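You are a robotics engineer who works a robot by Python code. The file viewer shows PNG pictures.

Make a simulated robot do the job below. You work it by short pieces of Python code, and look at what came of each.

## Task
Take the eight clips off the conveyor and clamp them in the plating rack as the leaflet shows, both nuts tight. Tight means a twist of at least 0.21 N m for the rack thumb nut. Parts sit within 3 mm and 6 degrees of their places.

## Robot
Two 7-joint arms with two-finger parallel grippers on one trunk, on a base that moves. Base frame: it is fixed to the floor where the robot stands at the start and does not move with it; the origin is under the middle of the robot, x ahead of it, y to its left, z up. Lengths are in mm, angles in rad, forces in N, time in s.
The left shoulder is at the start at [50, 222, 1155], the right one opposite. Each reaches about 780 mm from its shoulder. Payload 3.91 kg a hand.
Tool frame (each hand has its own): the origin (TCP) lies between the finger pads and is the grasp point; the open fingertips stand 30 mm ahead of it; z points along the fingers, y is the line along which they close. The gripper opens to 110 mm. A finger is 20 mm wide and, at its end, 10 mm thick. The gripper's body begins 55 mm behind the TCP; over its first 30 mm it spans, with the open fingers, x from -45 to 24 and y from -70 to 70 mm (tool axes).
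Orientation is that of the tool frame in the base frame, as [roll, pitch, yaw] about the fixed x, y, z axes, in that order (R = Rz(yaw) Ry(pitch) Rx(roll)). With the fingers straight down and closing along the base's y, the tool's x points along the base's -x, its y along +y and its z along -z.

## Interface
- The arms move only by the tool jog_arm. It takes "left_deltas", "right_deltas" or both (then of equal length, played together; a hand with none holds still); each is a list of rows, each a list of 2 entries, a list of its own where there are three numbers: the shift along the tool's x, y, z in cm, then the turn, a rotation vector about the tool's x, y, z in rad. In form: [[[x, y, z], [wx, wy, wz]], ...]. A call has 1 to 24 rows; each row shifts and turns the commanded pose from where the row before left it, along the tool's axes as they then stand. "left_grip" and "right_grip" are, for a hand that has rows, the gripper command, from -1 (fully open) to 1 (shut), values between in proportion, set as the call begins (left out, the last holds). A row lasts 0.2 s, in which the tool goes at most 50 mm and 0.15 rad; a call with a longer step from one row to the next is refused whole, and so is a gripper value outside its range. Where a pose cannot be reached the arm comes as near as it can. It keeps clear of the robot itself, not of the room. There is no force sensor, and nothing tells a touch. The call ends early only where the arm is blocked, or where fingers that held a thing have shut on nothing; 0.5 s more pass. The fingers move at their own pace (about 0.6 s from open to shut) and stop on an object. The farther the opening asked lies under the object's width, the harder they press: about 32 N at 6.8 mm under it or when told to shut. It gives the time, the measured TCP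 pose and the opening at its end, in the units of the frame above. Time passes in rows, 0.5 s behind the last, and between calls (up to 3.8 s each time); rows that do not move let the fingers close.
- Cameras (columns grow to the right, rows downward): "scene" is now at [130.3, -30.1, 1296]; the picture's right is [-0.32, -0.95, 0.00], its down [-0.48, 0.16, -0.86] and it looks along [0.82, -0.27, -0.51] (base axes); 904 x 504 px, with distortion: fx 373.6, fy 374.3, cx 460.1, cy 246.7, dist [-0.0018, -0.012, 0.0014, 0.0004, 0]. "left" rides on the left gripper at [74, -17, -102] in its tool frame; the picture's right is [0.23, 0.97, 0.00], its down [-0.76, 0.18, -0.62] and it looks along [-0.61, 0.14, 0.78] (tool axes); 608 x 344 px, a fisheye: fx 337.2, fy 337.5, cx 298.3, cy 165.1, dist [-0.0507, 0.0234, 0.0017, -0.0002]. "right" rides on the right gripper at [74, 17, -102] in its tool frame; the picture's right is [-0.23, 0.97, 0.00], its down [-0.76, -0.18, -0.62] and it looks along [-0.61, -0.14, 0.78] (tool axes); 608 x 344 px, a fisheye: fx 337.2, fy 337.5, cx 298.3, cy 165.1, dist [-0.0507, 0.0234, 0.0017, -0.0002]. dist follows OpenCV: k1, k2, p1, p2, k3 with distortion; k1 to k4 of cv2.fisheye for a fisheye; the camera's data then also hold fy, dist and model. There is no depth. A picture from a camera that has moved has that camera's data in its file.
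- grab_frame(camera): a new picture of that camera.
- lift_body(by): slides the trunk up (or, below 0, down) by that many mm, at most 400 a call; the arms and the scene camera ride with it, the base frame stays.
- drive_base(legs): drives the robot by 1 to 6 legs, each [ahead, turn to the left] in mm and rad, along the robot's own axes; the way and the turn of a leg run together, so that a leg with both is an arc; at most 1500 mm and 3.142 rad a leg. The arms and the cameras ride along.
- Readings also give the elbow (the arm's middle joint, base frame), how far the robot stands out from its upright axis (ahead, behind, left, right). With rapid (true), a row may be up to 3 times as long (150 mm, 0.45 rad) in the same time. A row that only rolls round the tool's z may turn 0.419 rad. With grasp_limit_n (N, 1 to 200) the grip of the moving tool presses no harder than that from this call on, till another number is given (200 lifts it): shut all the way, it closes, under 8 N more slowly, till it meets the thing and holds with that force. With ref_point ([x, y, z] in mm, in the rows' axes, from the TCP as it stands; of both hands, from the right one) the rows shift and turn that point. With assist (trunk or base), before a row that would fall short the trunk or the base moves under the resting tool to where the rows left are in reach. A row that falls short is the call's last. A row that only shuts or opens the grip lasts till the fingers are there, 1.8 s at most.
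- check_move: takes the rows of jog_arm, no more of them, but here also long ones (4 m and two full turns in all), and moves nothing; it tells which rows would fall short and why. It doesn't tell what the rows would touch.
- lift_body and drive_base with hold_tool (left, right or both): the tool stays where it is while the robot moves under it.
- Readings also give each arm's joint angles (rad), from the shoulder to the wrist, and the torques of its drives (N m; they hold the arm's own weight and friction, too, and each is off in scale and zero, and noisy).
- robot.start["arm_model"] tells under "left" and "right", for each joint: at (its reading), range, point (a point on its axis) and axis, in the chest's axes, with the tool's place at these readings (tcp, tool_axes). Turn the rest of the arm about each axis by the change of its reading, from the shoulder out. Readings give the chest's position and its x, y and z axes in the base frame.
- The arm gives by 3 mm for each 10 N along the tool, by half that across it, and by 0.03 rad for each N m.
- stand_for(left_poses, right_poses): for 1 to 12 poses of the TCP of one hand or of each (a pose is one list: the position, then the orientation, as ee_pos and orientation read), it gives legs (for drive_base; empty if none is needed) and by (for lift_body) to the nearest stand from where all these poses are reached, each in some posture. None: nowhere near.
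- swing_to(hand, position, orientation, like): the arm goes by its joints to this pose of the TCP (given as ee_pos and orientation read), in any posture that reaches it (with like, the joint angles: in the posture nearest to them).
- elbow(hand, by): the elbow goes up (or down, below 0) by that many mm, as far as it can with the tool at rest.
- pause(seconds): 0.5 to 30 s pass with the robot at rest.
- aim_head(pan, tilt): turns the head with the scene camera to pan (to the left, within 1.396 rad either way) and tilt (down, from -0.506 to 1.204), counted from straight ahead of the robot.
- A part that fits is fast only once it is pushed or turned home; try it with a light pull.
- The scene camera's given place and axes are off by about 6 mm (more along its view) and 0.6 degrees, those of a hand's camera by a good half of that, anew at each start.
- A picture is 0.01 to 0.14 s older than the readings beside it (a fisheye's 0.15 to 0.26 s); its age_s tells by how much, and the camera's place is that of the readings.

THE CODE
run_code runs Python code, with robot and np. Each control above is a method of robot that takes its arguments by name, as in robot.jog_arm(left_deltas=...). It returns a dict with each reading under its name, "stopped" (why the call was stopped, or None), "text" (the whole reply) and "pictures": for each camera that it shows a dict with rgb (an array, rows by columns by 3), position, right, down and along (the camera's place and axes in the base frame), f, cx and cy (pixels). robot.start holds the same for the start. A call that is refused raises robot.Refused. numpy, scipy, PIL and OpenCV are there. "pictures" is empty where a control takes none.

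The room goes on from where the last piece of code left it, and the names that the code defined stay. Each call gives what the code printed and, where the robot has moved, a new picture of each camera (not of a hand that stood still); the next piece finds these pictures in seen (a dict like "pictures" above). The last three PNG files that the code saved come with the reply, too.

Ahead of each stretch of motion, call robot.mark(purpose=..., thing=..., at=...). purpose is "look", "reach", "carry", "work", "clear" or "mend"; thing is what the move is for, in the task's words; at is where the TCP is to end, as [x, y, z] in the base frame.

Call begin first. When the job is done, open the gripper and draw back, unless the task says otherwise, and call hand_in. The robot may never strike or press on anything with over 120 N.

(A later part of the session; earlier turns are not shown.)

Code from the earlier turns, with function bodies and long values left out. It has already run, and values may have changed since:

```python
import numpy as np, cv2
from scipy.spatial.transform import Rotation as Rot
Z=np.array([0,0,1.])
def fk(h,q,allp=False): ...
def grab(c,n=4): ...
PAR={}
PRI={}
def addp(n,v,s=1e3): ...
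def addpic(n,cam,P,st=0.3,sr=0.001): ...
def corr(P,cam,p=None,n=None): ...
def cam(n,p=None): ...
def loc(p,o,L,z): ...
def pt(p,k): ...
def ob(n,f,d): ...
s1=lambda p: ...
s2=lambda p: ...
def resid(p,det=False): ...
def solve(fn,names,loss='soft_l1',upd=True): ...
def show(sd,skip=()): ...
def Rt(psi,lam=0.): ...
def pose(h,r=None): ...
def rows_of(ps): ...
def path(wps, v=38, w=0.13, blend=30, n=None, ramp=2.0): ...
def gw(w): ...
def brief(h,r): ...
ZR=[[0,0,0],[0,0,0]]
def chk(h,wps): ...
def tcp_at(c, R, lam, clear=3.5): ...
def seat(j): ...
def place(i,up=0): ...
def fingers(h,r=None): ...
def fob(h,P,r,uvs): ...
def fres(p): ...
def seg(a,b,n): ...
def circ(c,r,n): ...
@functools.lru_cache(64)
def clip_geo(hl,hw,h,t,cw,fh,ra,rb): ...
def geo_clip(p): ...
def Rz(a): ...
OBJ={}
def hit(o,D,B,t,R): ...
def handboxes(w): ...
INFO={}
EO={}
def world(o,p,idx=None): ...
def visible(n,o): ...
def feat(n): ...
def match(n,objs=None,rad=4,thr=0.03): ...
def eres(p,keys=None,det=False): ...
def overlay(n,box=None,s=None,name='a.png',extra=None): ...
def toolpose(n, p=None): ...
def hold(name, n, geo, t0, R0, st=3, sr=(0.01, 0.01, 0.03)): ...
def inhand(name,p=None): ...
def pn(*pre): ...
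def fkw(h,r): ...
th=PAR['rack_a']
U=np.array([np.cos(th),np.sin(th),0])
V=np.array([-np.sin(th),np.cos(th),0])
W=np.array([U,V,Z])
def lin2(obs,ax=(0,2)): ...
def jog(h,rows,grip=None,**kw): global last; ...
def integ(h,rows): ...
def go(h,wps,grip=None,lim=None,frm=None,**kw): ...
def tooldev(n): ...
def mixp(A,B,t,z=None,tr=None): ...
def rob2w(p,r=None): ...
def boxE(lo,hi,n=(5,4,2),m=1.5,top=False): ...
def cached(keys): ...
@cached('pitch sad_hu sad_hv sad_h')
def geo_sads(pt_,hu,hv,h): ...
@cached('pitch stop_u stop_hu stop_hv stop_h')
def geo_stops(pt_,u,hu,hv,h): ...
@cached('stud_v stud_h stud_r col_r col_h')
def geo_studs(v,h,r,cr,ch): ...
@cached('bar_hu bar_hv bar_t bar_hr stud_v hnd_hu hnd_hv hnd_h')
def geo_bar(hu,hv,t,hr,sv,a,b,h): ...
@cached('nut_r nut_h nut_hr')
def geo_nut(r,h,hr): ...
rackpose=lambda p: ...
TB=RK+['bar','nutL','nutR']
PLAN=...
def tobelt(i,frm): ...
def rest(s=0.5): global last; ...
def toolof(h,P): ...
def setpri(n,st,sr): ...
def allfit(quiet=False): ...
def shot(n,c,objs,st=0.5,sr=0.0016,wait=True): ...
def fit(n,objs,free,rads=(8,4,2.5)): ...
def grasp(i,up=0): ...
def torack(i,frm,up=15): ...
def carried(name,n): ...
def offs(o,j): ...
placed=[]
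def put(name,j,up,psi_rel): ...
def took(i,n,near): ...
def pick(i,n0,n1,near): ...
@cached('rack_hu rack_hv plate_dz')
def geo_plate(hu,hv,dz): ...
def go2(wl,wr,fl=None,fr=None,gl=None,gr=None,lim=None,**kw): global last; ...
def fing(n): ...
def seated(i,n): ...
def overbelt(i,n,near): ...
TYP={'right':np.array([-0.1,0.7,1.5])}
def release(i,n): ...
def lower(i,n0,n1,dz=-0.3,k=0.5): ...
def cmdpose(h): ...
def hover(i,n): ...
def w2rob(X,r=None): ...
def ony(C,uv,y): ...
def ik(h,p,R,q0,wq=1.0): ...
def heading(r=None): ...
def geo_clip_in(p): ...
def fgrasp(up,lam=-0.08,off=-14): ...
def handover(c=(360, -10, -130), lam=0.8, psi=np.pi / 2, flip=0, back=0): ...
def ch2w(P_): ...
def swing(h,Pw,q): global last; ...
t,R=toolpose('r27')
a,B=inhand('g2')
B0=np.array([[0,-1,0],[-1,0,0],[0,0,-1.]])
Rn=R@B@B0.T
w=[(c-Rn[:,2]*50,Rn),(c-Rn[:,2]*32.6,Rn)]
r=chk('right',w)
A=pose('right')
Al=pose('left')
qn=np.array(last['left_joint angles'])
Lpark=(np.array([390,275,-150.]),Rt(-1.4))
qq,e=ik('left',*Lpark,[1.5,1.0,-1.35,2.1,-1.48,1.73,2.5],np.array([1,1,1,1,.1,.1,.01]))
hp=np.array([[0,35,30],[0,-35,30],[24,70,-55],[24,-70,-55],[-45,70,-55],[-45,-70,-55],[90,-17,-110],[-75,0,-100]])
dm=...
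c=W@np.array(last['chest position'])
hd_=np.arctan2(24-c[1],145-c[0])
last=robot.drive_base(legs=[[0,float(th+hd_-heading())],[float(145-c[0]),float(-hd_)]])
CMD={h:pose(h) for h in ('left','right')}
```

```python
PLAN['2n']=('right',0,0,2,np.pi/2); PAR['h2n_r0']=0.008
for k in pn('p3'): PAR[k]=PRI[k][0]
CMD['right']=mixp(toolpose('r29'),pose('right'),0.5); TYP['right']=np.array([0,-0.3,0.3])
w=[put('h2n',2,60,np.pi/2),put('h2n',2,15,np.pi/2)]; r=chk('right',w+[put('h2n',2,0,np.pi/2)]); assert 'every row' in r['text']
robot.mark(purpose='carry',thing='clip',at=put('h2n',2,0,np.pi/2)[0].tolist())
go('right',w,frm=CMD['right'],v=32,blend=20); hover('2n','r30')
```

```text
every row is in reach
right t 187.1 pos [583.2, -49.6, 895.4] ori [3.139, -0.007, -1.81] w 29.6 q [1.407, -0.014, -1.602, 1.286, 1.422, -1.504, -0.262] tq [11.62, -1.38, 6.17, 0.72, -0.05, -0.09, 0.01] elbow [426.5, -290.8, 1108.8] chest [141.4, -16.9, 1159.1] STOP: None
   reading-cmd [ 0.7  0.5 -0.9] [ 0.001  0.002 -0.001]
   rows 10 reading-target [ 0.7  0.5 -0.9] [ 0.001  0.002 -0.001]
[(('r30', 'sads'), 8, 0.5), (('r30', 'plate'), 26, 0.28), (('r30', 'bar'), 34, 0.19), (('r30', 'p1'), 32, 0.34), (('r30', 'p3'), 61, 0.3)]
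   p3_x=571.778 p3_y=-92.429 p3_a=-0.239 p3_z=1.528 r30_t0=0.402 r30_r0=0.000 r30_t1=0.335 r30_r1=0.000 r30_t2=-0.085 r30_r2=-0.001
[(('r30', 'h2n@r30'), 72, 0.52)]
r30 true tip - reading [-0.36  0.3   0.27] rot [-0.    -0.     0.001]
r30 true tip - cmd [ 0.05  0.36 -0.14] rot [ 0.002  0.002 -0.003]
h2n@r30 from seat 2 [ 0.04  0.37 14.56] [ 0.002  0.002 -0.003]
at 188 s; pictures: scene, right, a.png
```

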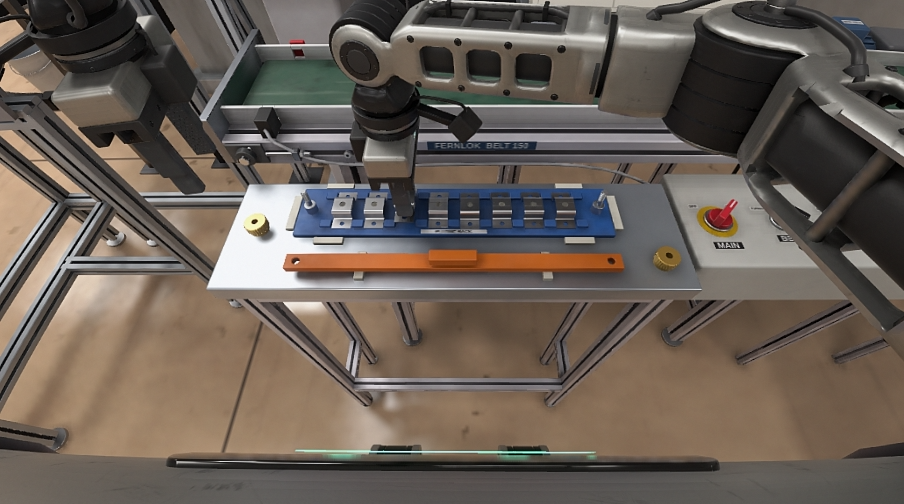

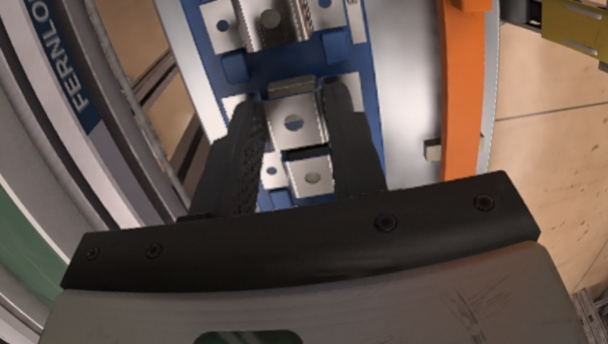

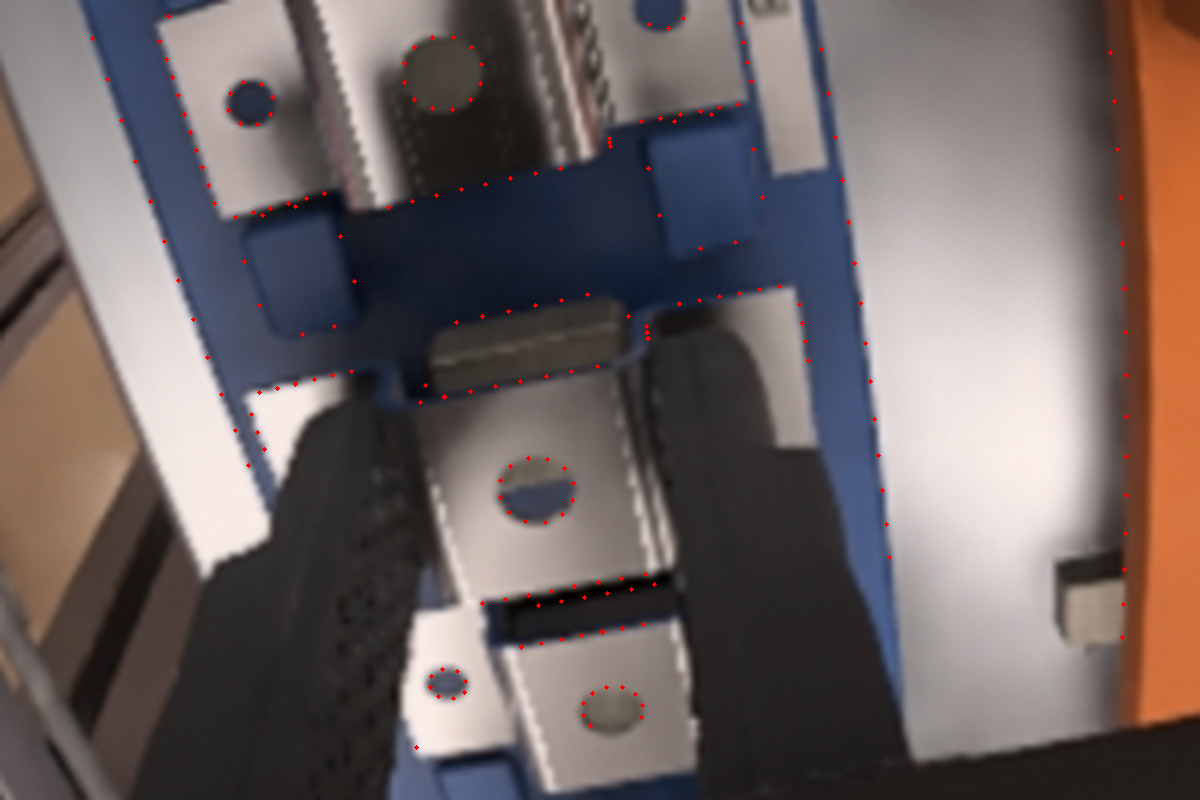

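```python
for k in pn('p3'): PAR[k]=PRI[k][0]
def hover(i,n,wait=True):
    h,_,_,j,_=PLAN[i]; shot(n,h,TB+placed,wait=wait); o=carried(f'h{i}',n); fit(n,['sads','plate','bar','studs']+placed,[n],(6,3,2)); match(n,[o],2.5); eres(PAR,[(n,o)],True); tooldev(n); offs(o,j); overlay(n,(160,0,460,200),s=4)
hover('2n','r30',False)
lower('2n','r30','r31',k=0.7)
def bargrasp(up): return loc(PAR,'bar',[0,0,0],PAR['bar_z'])+Z*(31.5+up),Rt(PAR['bar_a']+np.pi/2)
if seated('2n','r31'):
    A=release('2n','r31'); B=bargrasp(24)
    robot.mark(purpose='reach',thing='clamp bar',at=bargrasp(0)[0].tolist())
    go('right',[(A[0]+Z*45,A[1]),bargrasp(42),B],frm=cmdpose('right'),v=28,blend=15,grip=36,lim=200)
    shot('r32','right',TB+placed); fit('r32',['sads','plate','bar','studs']+placed,['r32'],(5,2)); tooldev('r32'); overlay('r32',name='c.png')
```

```text
[(('r30', 'sads'), 9, 0.15), (('r30', 'plate'), 26, 0.52), (('r30', 'bar'), 35, 0.33), (('r30', 'p1'), 40, 0.5), (('r30', 'p3'), 61, 0.51)]
   r30_t0=0.631 r30_r0=-0.000 r30_t1=0.030 r30_r1=-0.001 r30_t2=-0.270 r30_r2=0.000
[(('r30', 'h2n@r30'), 73, 0.52)]
r30 true tip - reading [-0.49  0.02  0.26] rot [ 0.    -0.001 -0.001]
r30 true tip - cmd [-0.08  0.08 -0.15] rot [ 0.002  0.002 -0.005]
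h2n@r30 from seat 2 [-0.08  0.09 14.55] [ 0.002  0.002 -0.005]
right t 188.7 pos [583.0, -48.5, 882.7] ori [3.14, -0.016, -1.806] w 29.6 q [1.384, -0.026, -1.62, 1.265, 1.403, -1.489, -0.274] tq [10.28, -1.87, 5.66, 0.13, -0.18, 0.1, -0.03] elbow [425.7, -287.4, 1101.9] chest [141.2, -17.0, 1159.2] STOP: None
   reading-cmd [0.3 1.3 1.9] [-0.006  0.003 -0.002]
   rows 5 reading-target [0.3 1.6 1.7] [-0.008  0.001  0.003]
[(('r31', 'sads'), 12, 0.24), (('r31', 'plate'), 27, 0.51), (('r31', 'bar'), 34, 0.34), (('r31', 'p1'), 28, 0.33), (('r31', 'p3'), 71, 0.42)]
   r31_t0=0.561 r31_r0=-0.000 r31_t1=-0.733 r31_r1=-0.002 r31_t2=-0.048 r31_r2=0.000
[(('r31', 'h2n@r31'), 76, 0.44)]
r31 true tip - reading [-0.41 -0.49 -0.38] rot [ 0.    -0.001 -0.001]
r31 true tip - cmd [-0.47  0.29  1.44] rot [-0.003  0.003 -0.003]
h2n@r31 from seat 2 [-0.42  0.43  0.67] [-0.005  0.001  0.003]
right t 189.8 pos [582.7, -50.2, 879.3] ori [3.14, -0.014, -1.806] w 44.1 q [1.381, -0.024, -1.621, 1.265, 1.401, -1.487, -0.274] tq [11.42, -1.48, 6.17, 0.62, -0.1, -0.14, 0.02] elbow [427.5, -287.8, 1103.0] chest [141.3, -16.9, 1159.1] STOP: None
   reading-cmd [ 0.4 -0.4 -1.5] [-0.004  0.003 -0.002]
right t 191.8 pos [482.6, -94.1, 912.2] ori [-3.137, -0.002, -1.814] w 36.4 q [1.426, 0.262, -1.607, 1.868, 1.412, -1.546, 0.04] tq [9.92, -1.69, 6.6, 0.38, 0.05, -0.12, -0.04] elbow [409.7, -372.5, 1110.3] chest [141.2, -16.3, 1156.5] STOP: None
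   reading-cmd [ 1.6 -1.2 -0.2] [-0.002 -0.005 -0.003]
   rows 8 reading-target [ 1.6 -0.9 -0.5] [-0.002 -0.005 -0.003]
[(('r32', 'sads'), 6, 0.51), (('r32', 'plate'), 30, 0.27), (('r32', 'bar'), 73, 0.7), (('r32', 'p5'), 61, 0.4), (('r32', 'p4'), 115, 0.43), (('r32', 'p3'), 59, 0.54), (('r32', 'p2'), 12, 0.53)]
   r32_t0=0.927 r32_r0=0.001 r32_t1=0.454 r32_r1=0.001 r32_t2=0.416 r32_r2=-0.003
r32 true tip - reading [-0.89  0.76 -0.09] rot [-0.001 -0.001  0.003]
r32 true tip - cmd [ 0.69 -0.19  0.12] rot [-0.003 -0.004  0.   ]
at 192 s; pictures: scene, right, a.png, b.png, c.png
```

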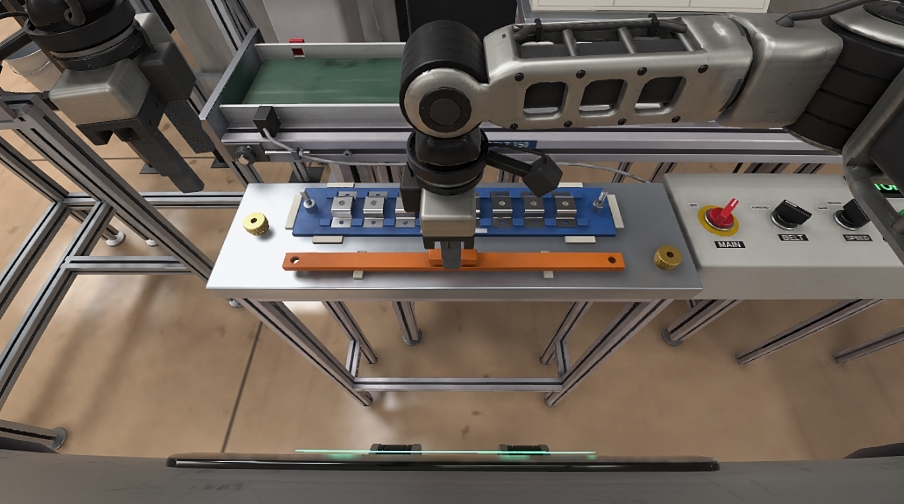

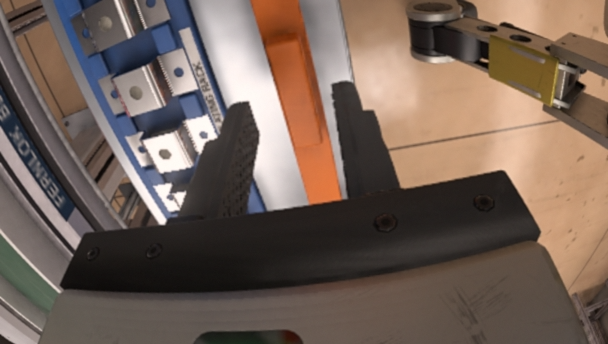

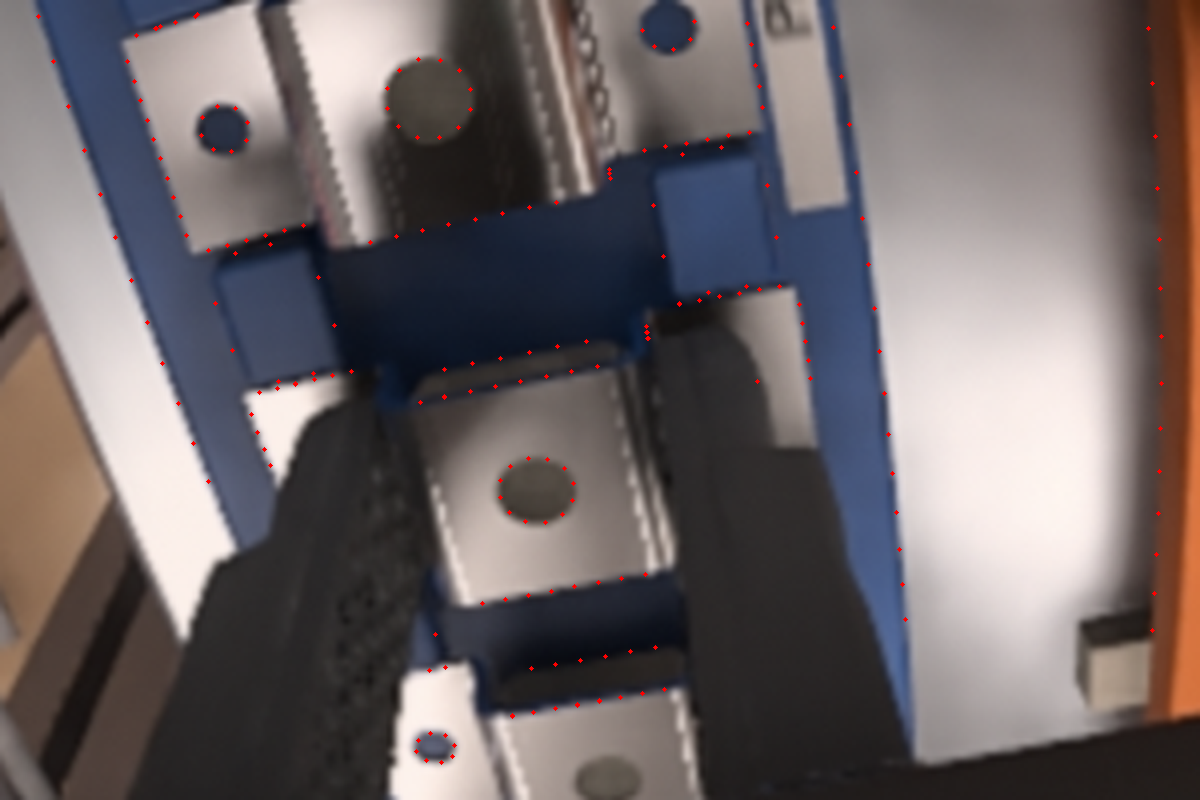

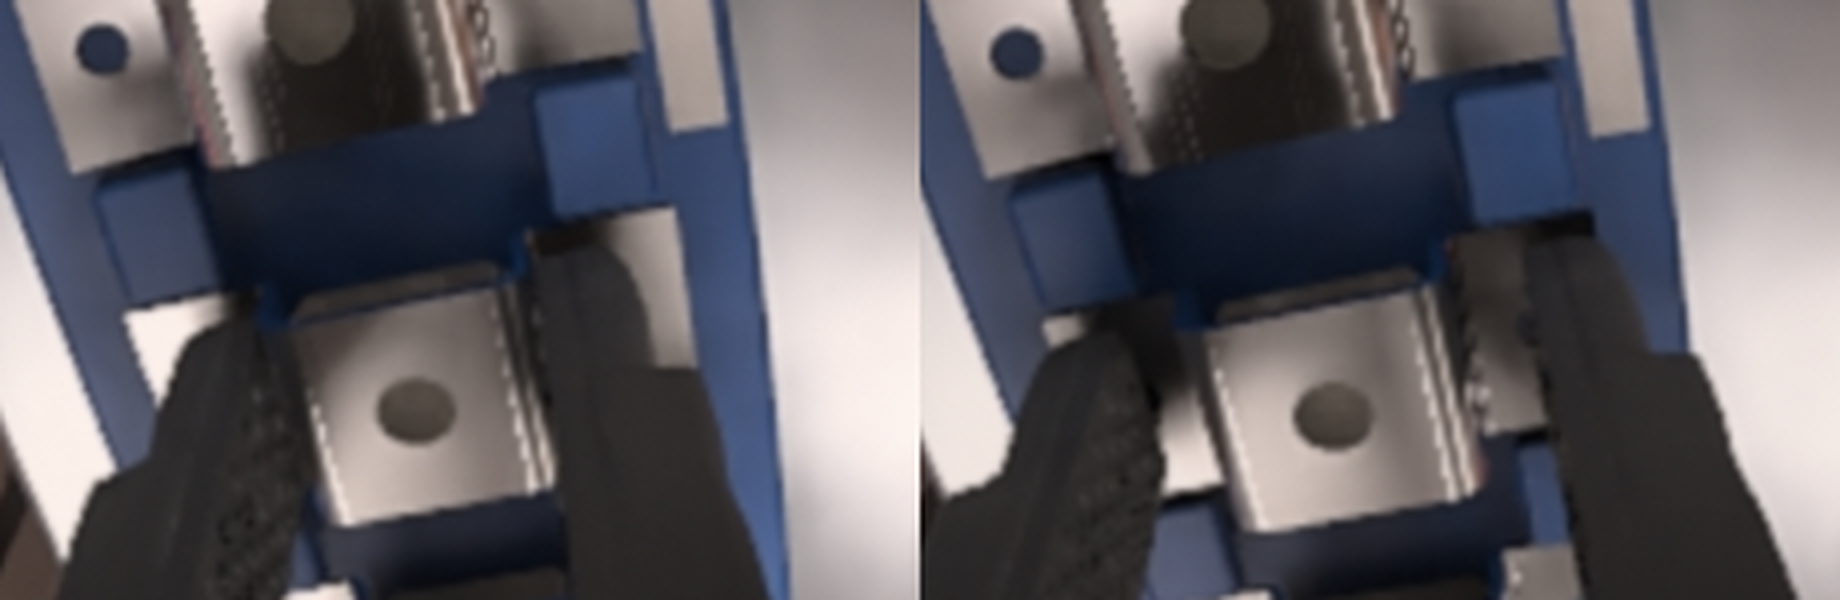

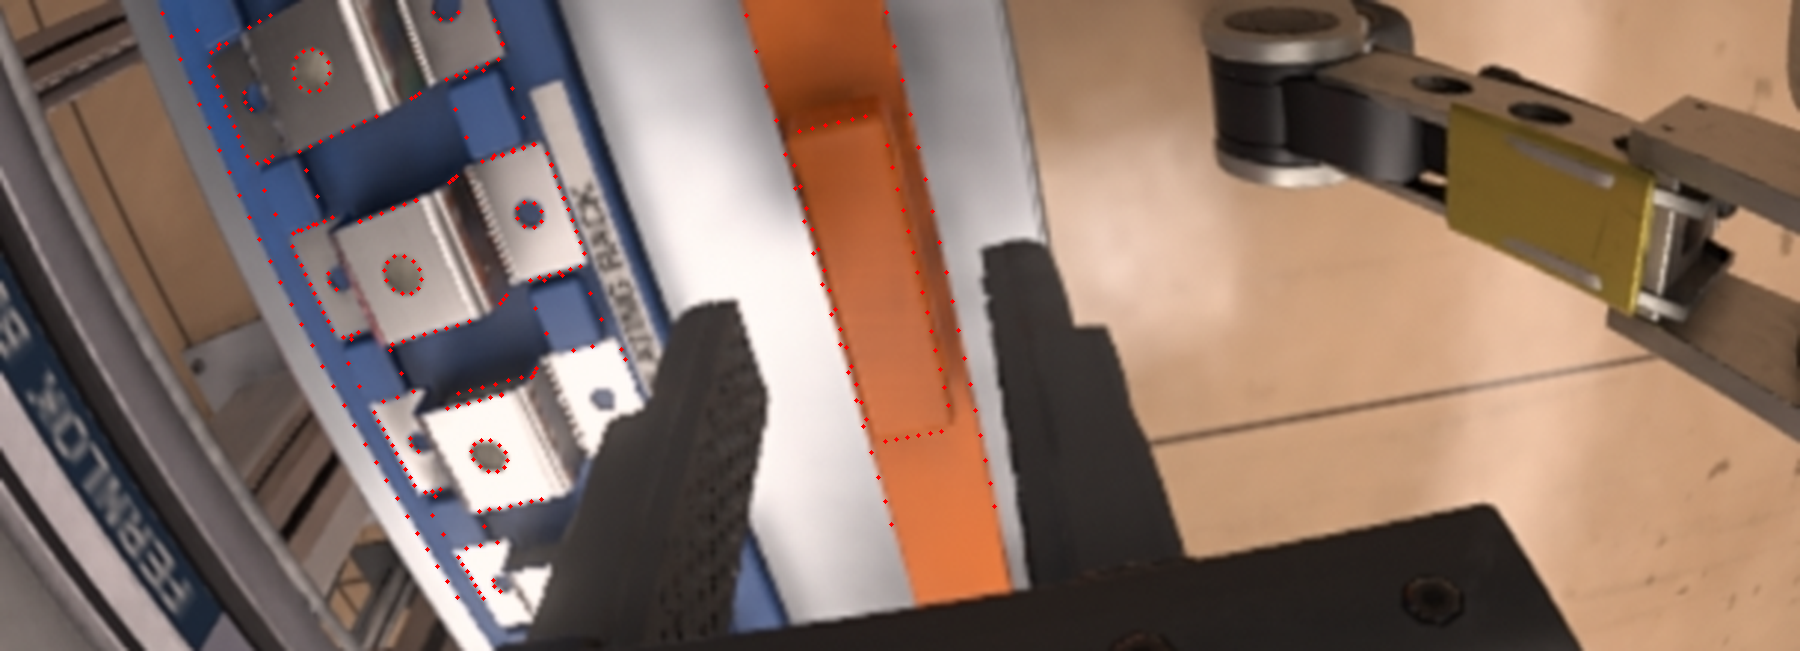

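```python
shot('s10','scene',TB+placed,1.0,0.002,wait=False); fit('s10',['plate','bar','studs','nutL','nutR','p0','p1','p5','p6','p7'],['s10'],(3,1.8))
shot('l19','left',TB+placed,wait=False); fit('l19',['plate','bar','studs','nutL','p0','p1','p2'],['l19'],(4,2))
keys=[k for k in EO if k[0] in ('r30','r31','r32','s10','l19','s7','r24','r25','r20','r21','r16','r17','r12','r13','l12','l13','l14')]
solve(lambda p:eres(p,keys),pn(*placed,'r30','r31','r32','s10','l19'),loss='cauchy')
for j in range(8): offs(f'p{j}',j)
overlay('r32',(110,110,260,230),s=8,extra=world('p2',PAR)[0]); overlay('s10',(320,180,440,240),s=12,name='b.png',extra=world('p2',PAR)[0][::4]); overlay('l19',(190,60,390,230),s=6,name='c.png',extra=world('p2',PAR)[0])
```

```text
[(('s10', 'plate'), 62, 0.05), (('s10', 'bar'), 139, 0.2), (('s10', 'studs'), 46, 0.24), (('s10', 'nutL'), 55, 0.26), (('s10', 'nutR'), 56, 0.3), (('s10', 'p0'), 115, 0.21), (('s10', 'p1'), 113, 0.25), (('s10', 'p5'), 114, 0.17), (('s10', 'p6'), 107, 0.13), (('s10', 'p7'), 89, 0.19)]
   s10_t0=-0.989 s10_r0=-0.000 s10_t1=-0.274 s10_r1=0.001 s10_t2=-0.178 s10_r2=0.000
[(('l19', 'plate'), 13, 0.3), (('l19', 'bar'), 7, 0.55), (('l19', 'studs'), 24, 0.32), (('l19', 'nutL'), 53, 0.23), (('l19', 'p0'), 99, 0.24), (('l19', 'p1'), 81, 0.19)]
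   l19_t0=0.159 l19_r0=0.001 l19_t1=-0.335 l19_r1=0.001 l19_t2=0.493 l19_r2=-0.000
p0 from seat 0 [0.24 0.2  0.23] [0.    0.    0.004]
p1 from seat 1 [0.22 0.25 0.07] [0.    0.    0.003]
p2 from seat 2 [-0.02 -0.07  0.11] [0.   0.   0.01]
p3 from seat 3 [ 0.4  -0.11 -0.28] [ 0.     0.    -0.001]
p4 from seat 4 [-0.25  0.06 -0.2 ] [ 0.     0.    -0.001]
p5 from seat 5 [ 0.57 -0.04 -0.24] [0.    0.    0.005]
p6 from seat 6 [ 0.5   0.23 -0.03] [ 0.  0. -0.]
p7 from seat 7 [-0.12  0.55  0.15] [ 0.  0. -0.]
at 192 s; pictures: a.png, b.png, c.png
```

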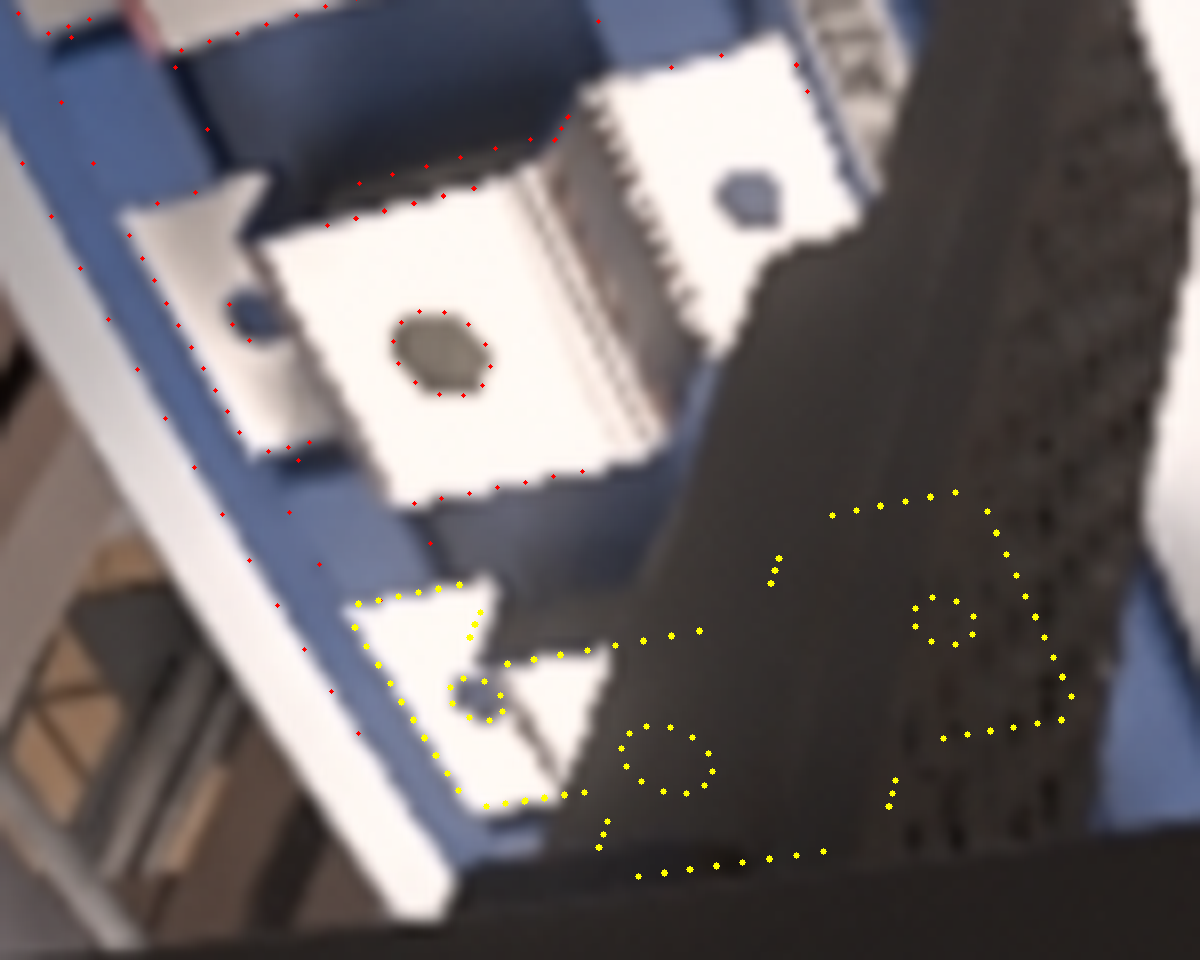

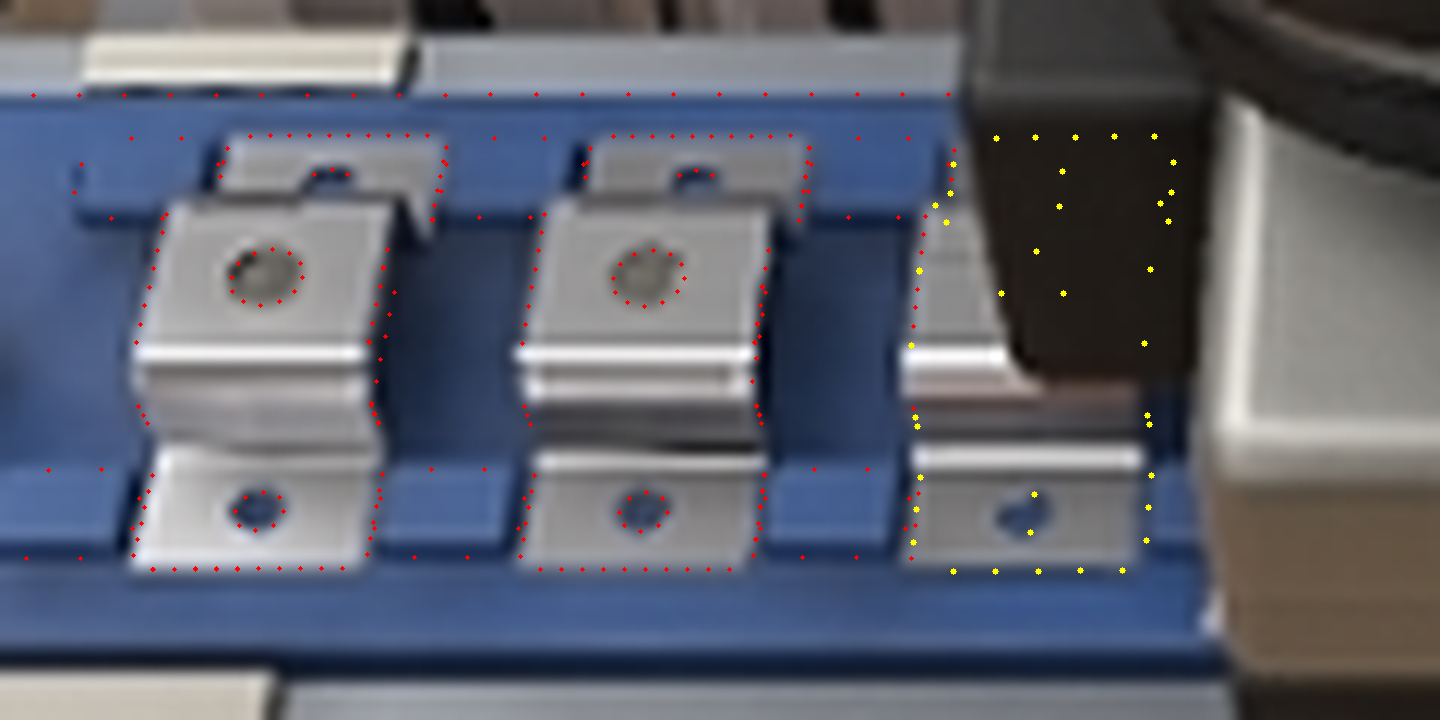

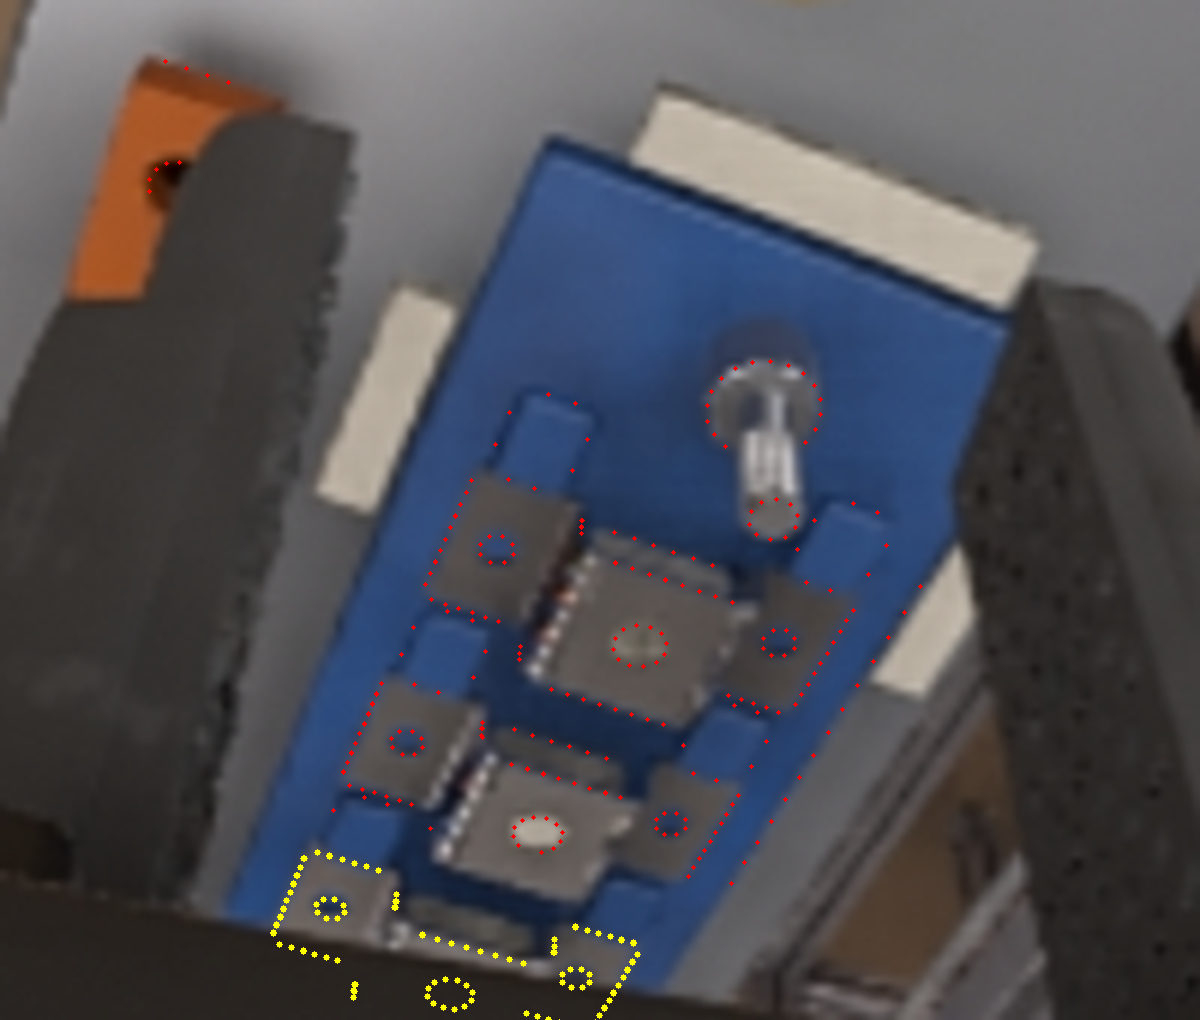

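```python
go('right',[bargrasp(0.3)],frm=toolpose('r32'),v=14); jog('right',[ZR],grip=0,grasp_limit_n=200)
TB2=[o for o in TB if o!='bar']
shot('r33','right',TB2+placed); t,R=toolpose('r33'); tc,Rc=OBJ['bar'][1](PAR); a=R.T@(tc-t); a[1]=0
hold('hb','r33',geo_bar,a,R.T@Rc,st=(0.5,1,1),sr=(0.004,0.004,0.004)); fit('r33',['sads','plate']+placed,['r33'],(4,2)); fit('r33',['hb'],['hb'],(4,2)); tooldev('r33'); print(inhand('hb'),OBJ['hb'][1](PAR)[0]-tc); overlay('r33',(100,0,460,220),s=4,name='c.png')
assert 12<last['right_width']<17
def barput(zt):
    a,B=inhand('hb'); R=Rz(PAR['rack_a'])@B.T; return np.array([PAR['rack_x'],PAR['rack_y'],zt])-R@a,R
ST=PAR['rack_z']+PAR['stud_h']; A=cmdpose('right')
robot.mark(purpose='carry',thing='clamp bar',at=barput(870.5)[0].tolist())
go('right',[(A[0]+Z*58,A[1]),barput(ST+8.3+19),barput(ST+8.3+4.5)],frm=A,v=20,blend=10)
shot('r34','right',TB2+placed); shot('s11','scene',TB2+placed,1.0,0.002,wait=False); shot('l20','left',TB2+placed,wait=False)
o=carried('hb','r34')
for n in ('s11','l20'): INFO[n]['objs'].append(o)
overlay('s11',(270,150,640,250)); overlay('l20',(220,60,420,230),s=5,name='b.png')
```

```text
right t 193.6 pos [481.3, -93.0, 887.4] ori [3.135, -0.006, -1.812] w 36.4 q [1.381, 0.258, -1.641, 1.845, 1.368, -1.511, 0.03] tq [9.53, -1.58, 6.53, 1.01, -0.1, -0.12, 0.02] elbow [403.8, -368.3, 1101.9] chest [141.2, -16.3, 1156.5] STOP: None
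   reading-cmd [ 0.7 -0.3 -1.4] [-0.008  0.002 -0.002]
   rows 4 reading-target [ 0.  -0.1 -1.6] [-0.006  0.007 -0.001]
right t 194.1 pos [481.7, -92.0, 888.9] ori [3.136, -0.005, -1.814] w 15.4 q [1.382, 0.258, -1.641, 1.847, 1.368, -1.511, 0.03] tq [9.84, -0.67, 5.57, 1.16, 0.06, -0.22, 0.1] elbow [403.8, -368.3, 1101.9] chest [141.1, -16.3, 1156.5] STOP: None
   reading-cmd [0.9 0.7 0.1] [-0.007  0.001 -0.004]
[(('r33', 'sads'), 11, 0.22), (('r33', 'plate'), 28, 0.16), (('r33', 'p5'), 72, 0.34), (('r33', 'p4'), 112, 0.25), (('r33', 'p3'), 87, 0.28)]
   r33_t0=0.861 r33_r0=0.001 r33_t1=0.303 r33_r1=-0.000 r33_t2=-0.252 r33_r2=-0.002
[(('r33', 'hb'), 39, 0.4)]
   hb_t0=0.051 hb_r0=0.000 hb_t1=0.202 hb_r1=0.001 hb_t2=0.176 hb_r2=-0.003
r33 true tip - reading [-0.73  0.13  0.32] rot [-0.001 -0.001  0.001]
r33 true tip - cmd [-0.13  0.48  0.08] rot [-0.006 -0.002 -0.002]
(array([ 0.385, -0.05 , 31.204]), array([[-0.   , -1.   ,  0.003],
       [-1.   ,  0.   ,  0.004],
       [-0.004, -0.003, -1.   ]])) [-0.801  0.535  0.5  ]
right t 197.4 pos [566.2, -112.6, 932.5] ori [3.14, -0.006, -1.811] w 15.5 q [1.47, 0.208, -1.557, 1.524, 1.473, -1.564, -0.255] tq [13.16, -1.17, 7.57, 0.53, -0.01, -0.18, -0.01] elbow [411.0, -356.4, 1129.4] chest [141.3, -16.3, 1156.9] STOP: None
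   reading-cmd [-0.8  0.1  0.7] [-0.003 -0.002 -0.   ]
   rows 10 reading-target [-0.8  0.4  0.4] [-0.003 -0.002 -0.   ]
at 198 s; pictures: scene, right, c.png, a.png, b.png
```

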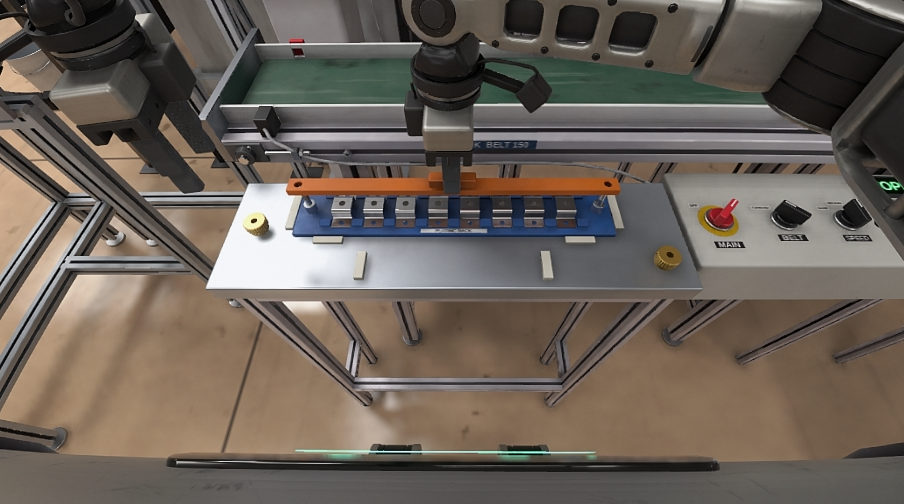

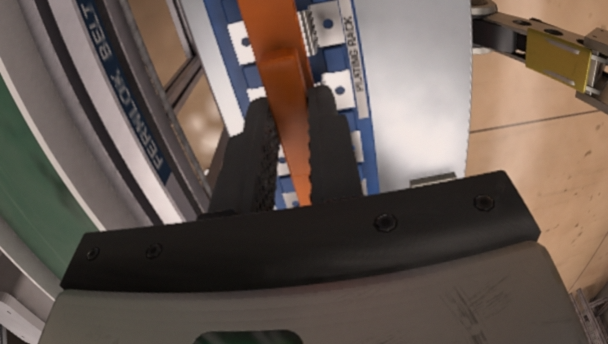

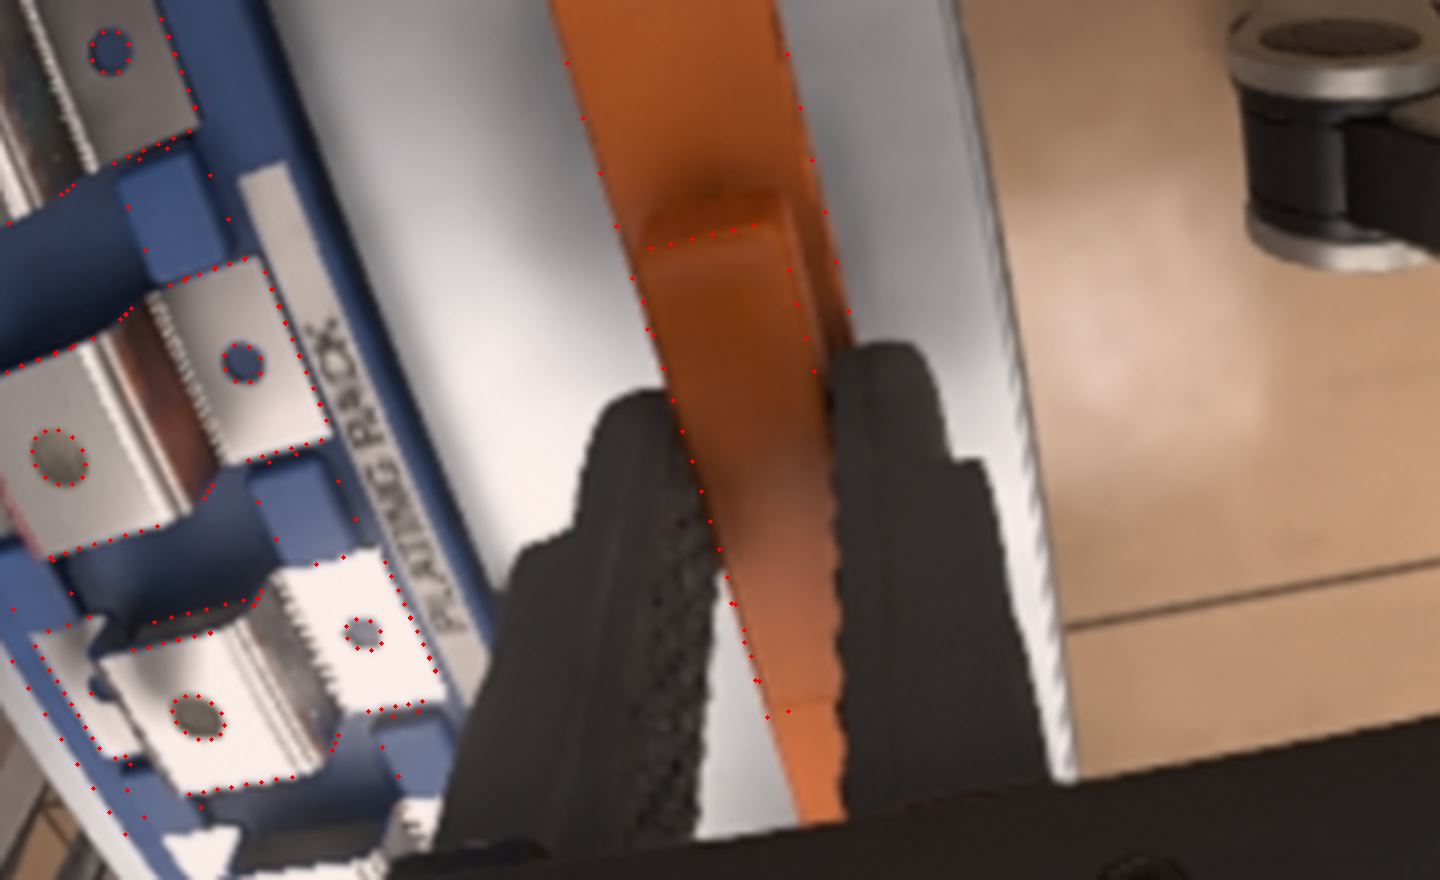

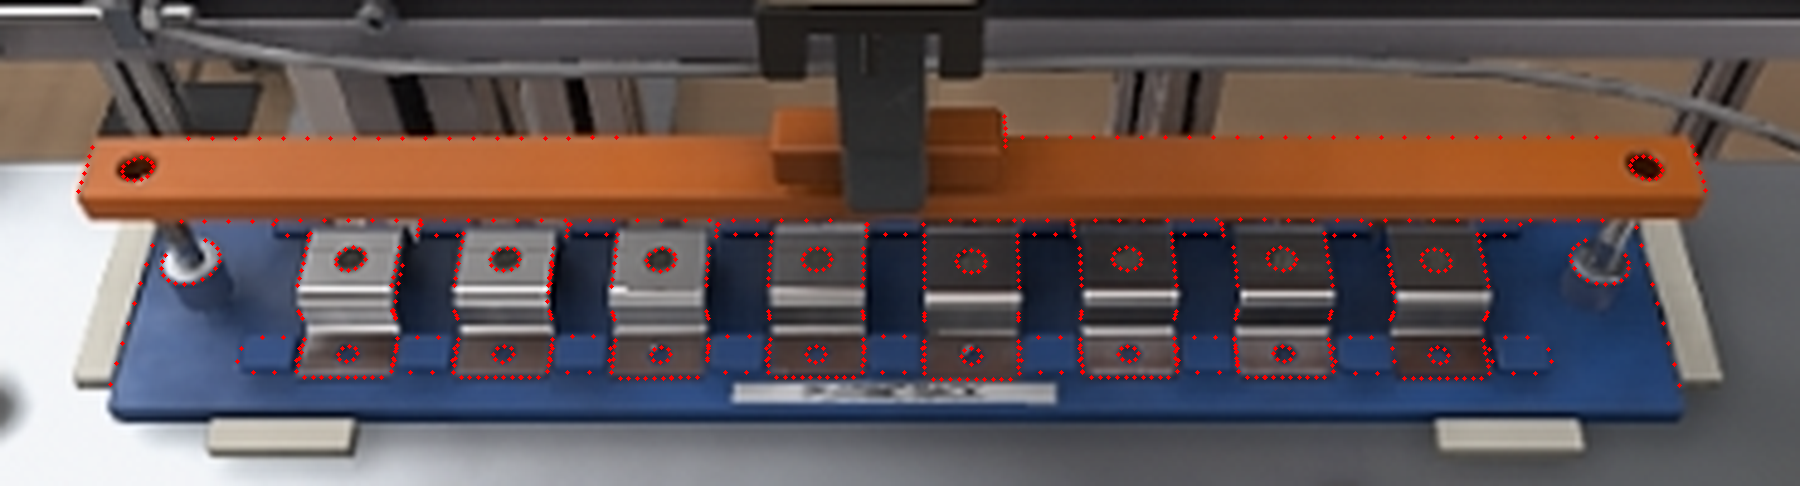

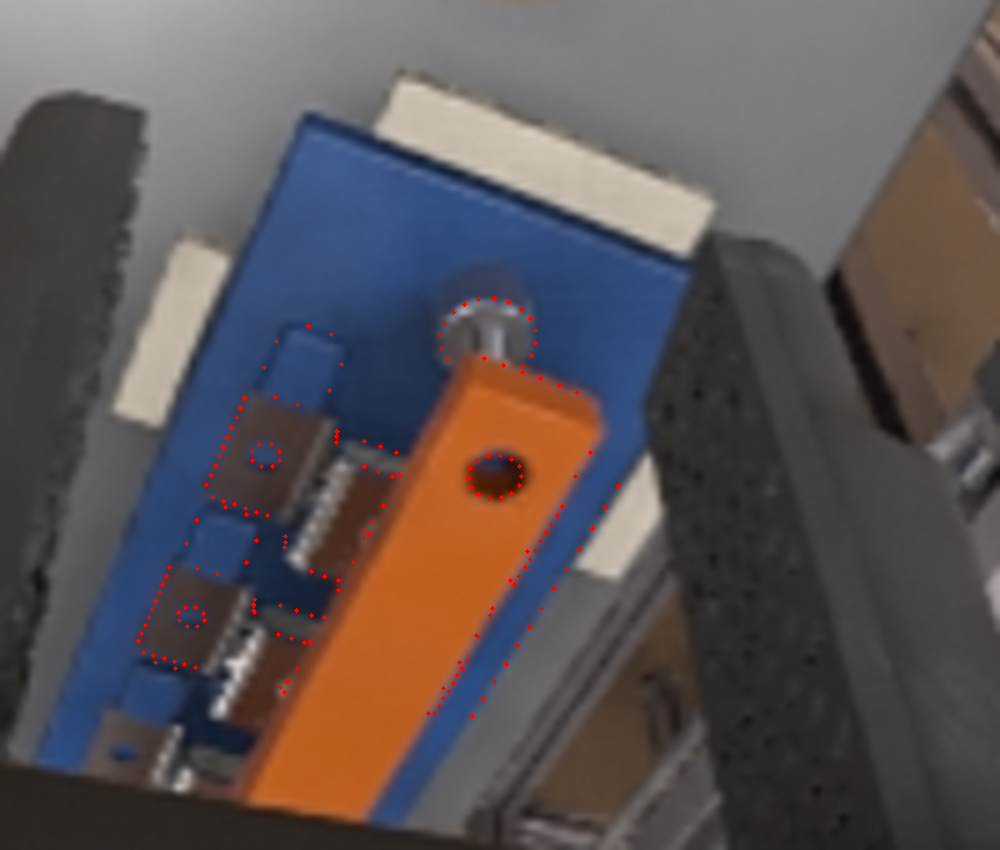

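```python
def barfit(nr,ns,nl):
    o='hb@'+nr
    for rad in (3,1.8):
        match(nr,['plate',o]+placed,rad); match(ns,['plate','studs','nutL','nutR',o]+placed,min(rad,2)); match(nl,['plate','studs','nutL',o]+placed,rad)
        keys=[k for k in EO if k[0] in (nr,ns,nl)]; solve(lambda p:eres(p,keys),pn(nr,ns,nl,'hb'),loss='cauchy')
    eres(PAR,[k for k in keys if k[1]==o],True); tooldev(nr); t,R=OBJ[o][1](PAR); tr,Rr_=rackpose(PAR)
    for s in (1,-1): print('hole',s,(Rr_.T@(t+R@[0,s*PAR['stud_v'],-8.3]-tr)-[0,s*PAR['stud_v'],PAR['stud_h']]).round(2))
barfit('r34','s11','l20')
```

```text
[(('r34', 'hb@r34'), 31, 0.54), (('s11', 'hb@r34'), 144, 0.15), (('l20', 'hb@r34'), 36, 0.3)]
r34 true tip - reading [ 0.58  0.74 -0.17] rot [ 0.001 -0.001  0.   ]
r34 true tip - cmd [-0.53  0.73  0.64] rot [-0.001 -0.003 -0.   ]
hole 1 [-0.21  0.86  4.62]
hole -1 [-0.74  0.86  4.76]
at 198 s; pictures: none, as the robot has not moved
```

```python
def jac(h,q):
    q=np.array(q); p0,R0=fk(h,q); J=[]
    for i in range(7):
        d=np.zeros(7); d[i]=1e-4; p,R=fk(h,q+d); J.append(np.r_[(p-p0)/1e-4/1000,Rot.from_matrix(R@R0.T).as_rotvec()/1e-4])
    return np.array(J)
def force(h,r0,r1=None):
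    r1=r1 or last; dt=np.array(r1[h+'_joint torques'])-r0[h+'_joint torques']; J=jac(h,r1[h+'_joint angles'])[:4,:3]
    return -np.linalg.lstsq(J,dt[:4],rcond=None)[0]
r0=last; F=toolpose('r34'); F=(F[0]-V*0.2+U*0.1,F[1]); zt=OBJ['hb@r34'][1](PAR)[0][2]
go('right',[barput(zt-1.5),barput(ST+8.3-6)],frm=F,v=5,blend=0)
f=force('right',r0); e=pose('right')[0][2]-CMD['right'][0][2]; print('force',f,e)
assert e<3 and f[2]<8
A=CMD['right']; go('right',[(A[0]-Z*(ST-6-862.0),A[1])],frm=A,v=8); print('force',force('right',r0))
shot('r35','right',TB2+placed); shot('s12','scene',TB2+placed,1.0,0.002,wait=False); shot('l21','left',TB2+placed,wait=False)
o=carried('hb','r35')
for n in ('s12','l21'): INFO[n]['objs'].append(o)
barfit('r35','s12','l21'); overlay('s12',(270,160,640,250)); overlay('l21',(220,60,420,230),s=5,name='b.png')
```

```text
right t 199.2 pos [566.2, -113.8, 922.0] ori [3.131, -0.005, -1.809] w 15.5 q [1.45, 0.209, -1.566, 1.513, 1.464, -1.553, -0.267] tq [12.22, -1.39, 7.42, 0.41, -0.09, -0.28, 0.1] elbow [412.4, -351.7, 1122.2] chest [141.3, -16.3, 1156.9] STOP: None
   reading-cmd [-1.  -0.4  0.9] [-0.003  0.001  0.   ]
   rows 5 reading-target [-0.6 -0.9  0.2] [-0.002  0.005  0.001]
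force [-0.24  -1.304  1.104] 0.8572034783478557
right t 200.4 pos [566.3, -113.7, 902.2] ori [3.131, -0.003, -1.809] w 15.5 q [1.415, 0.204, -1.585, 1.501, 1.431, -1.522, -0.271] tq [11.27, -1.16, 6.46, 0.36, -0.05, -0.08, 0.01] elbow [415.5, -354.9, 1113.2] chest [141.2, -16.3, 1156.9] STOP: None
   reading-cmd [-1.  -0.3  1.2] [-0.001  0.001  0.   ]
   rows 5 reading-target [-1.  -0.3  1.2] [-0.001  0.001  0.   ]
force [ 0.258 -0.584  3.436]
[(('r35', 'hb@r35'), 31, 0.39), (('s12', 'hb@r35'), 124, 0.3), (('l21', 'hb@r35'), 35, 0.23)]
r35 true tip - reading [-0.27  1.    0.3 ] rot [ 0.001 -0.     0.   ]
r35 true tip - cmd [-0.82  0.57  1.62] rot [ 0.001  0.001 -0.   ]
hole 1 [ -0.37  -0.02 -24.67]
hole -1 [ -0.28  -0.02 -24.66]
at 201 s; pictures: scene, right, a.png, b.png
```

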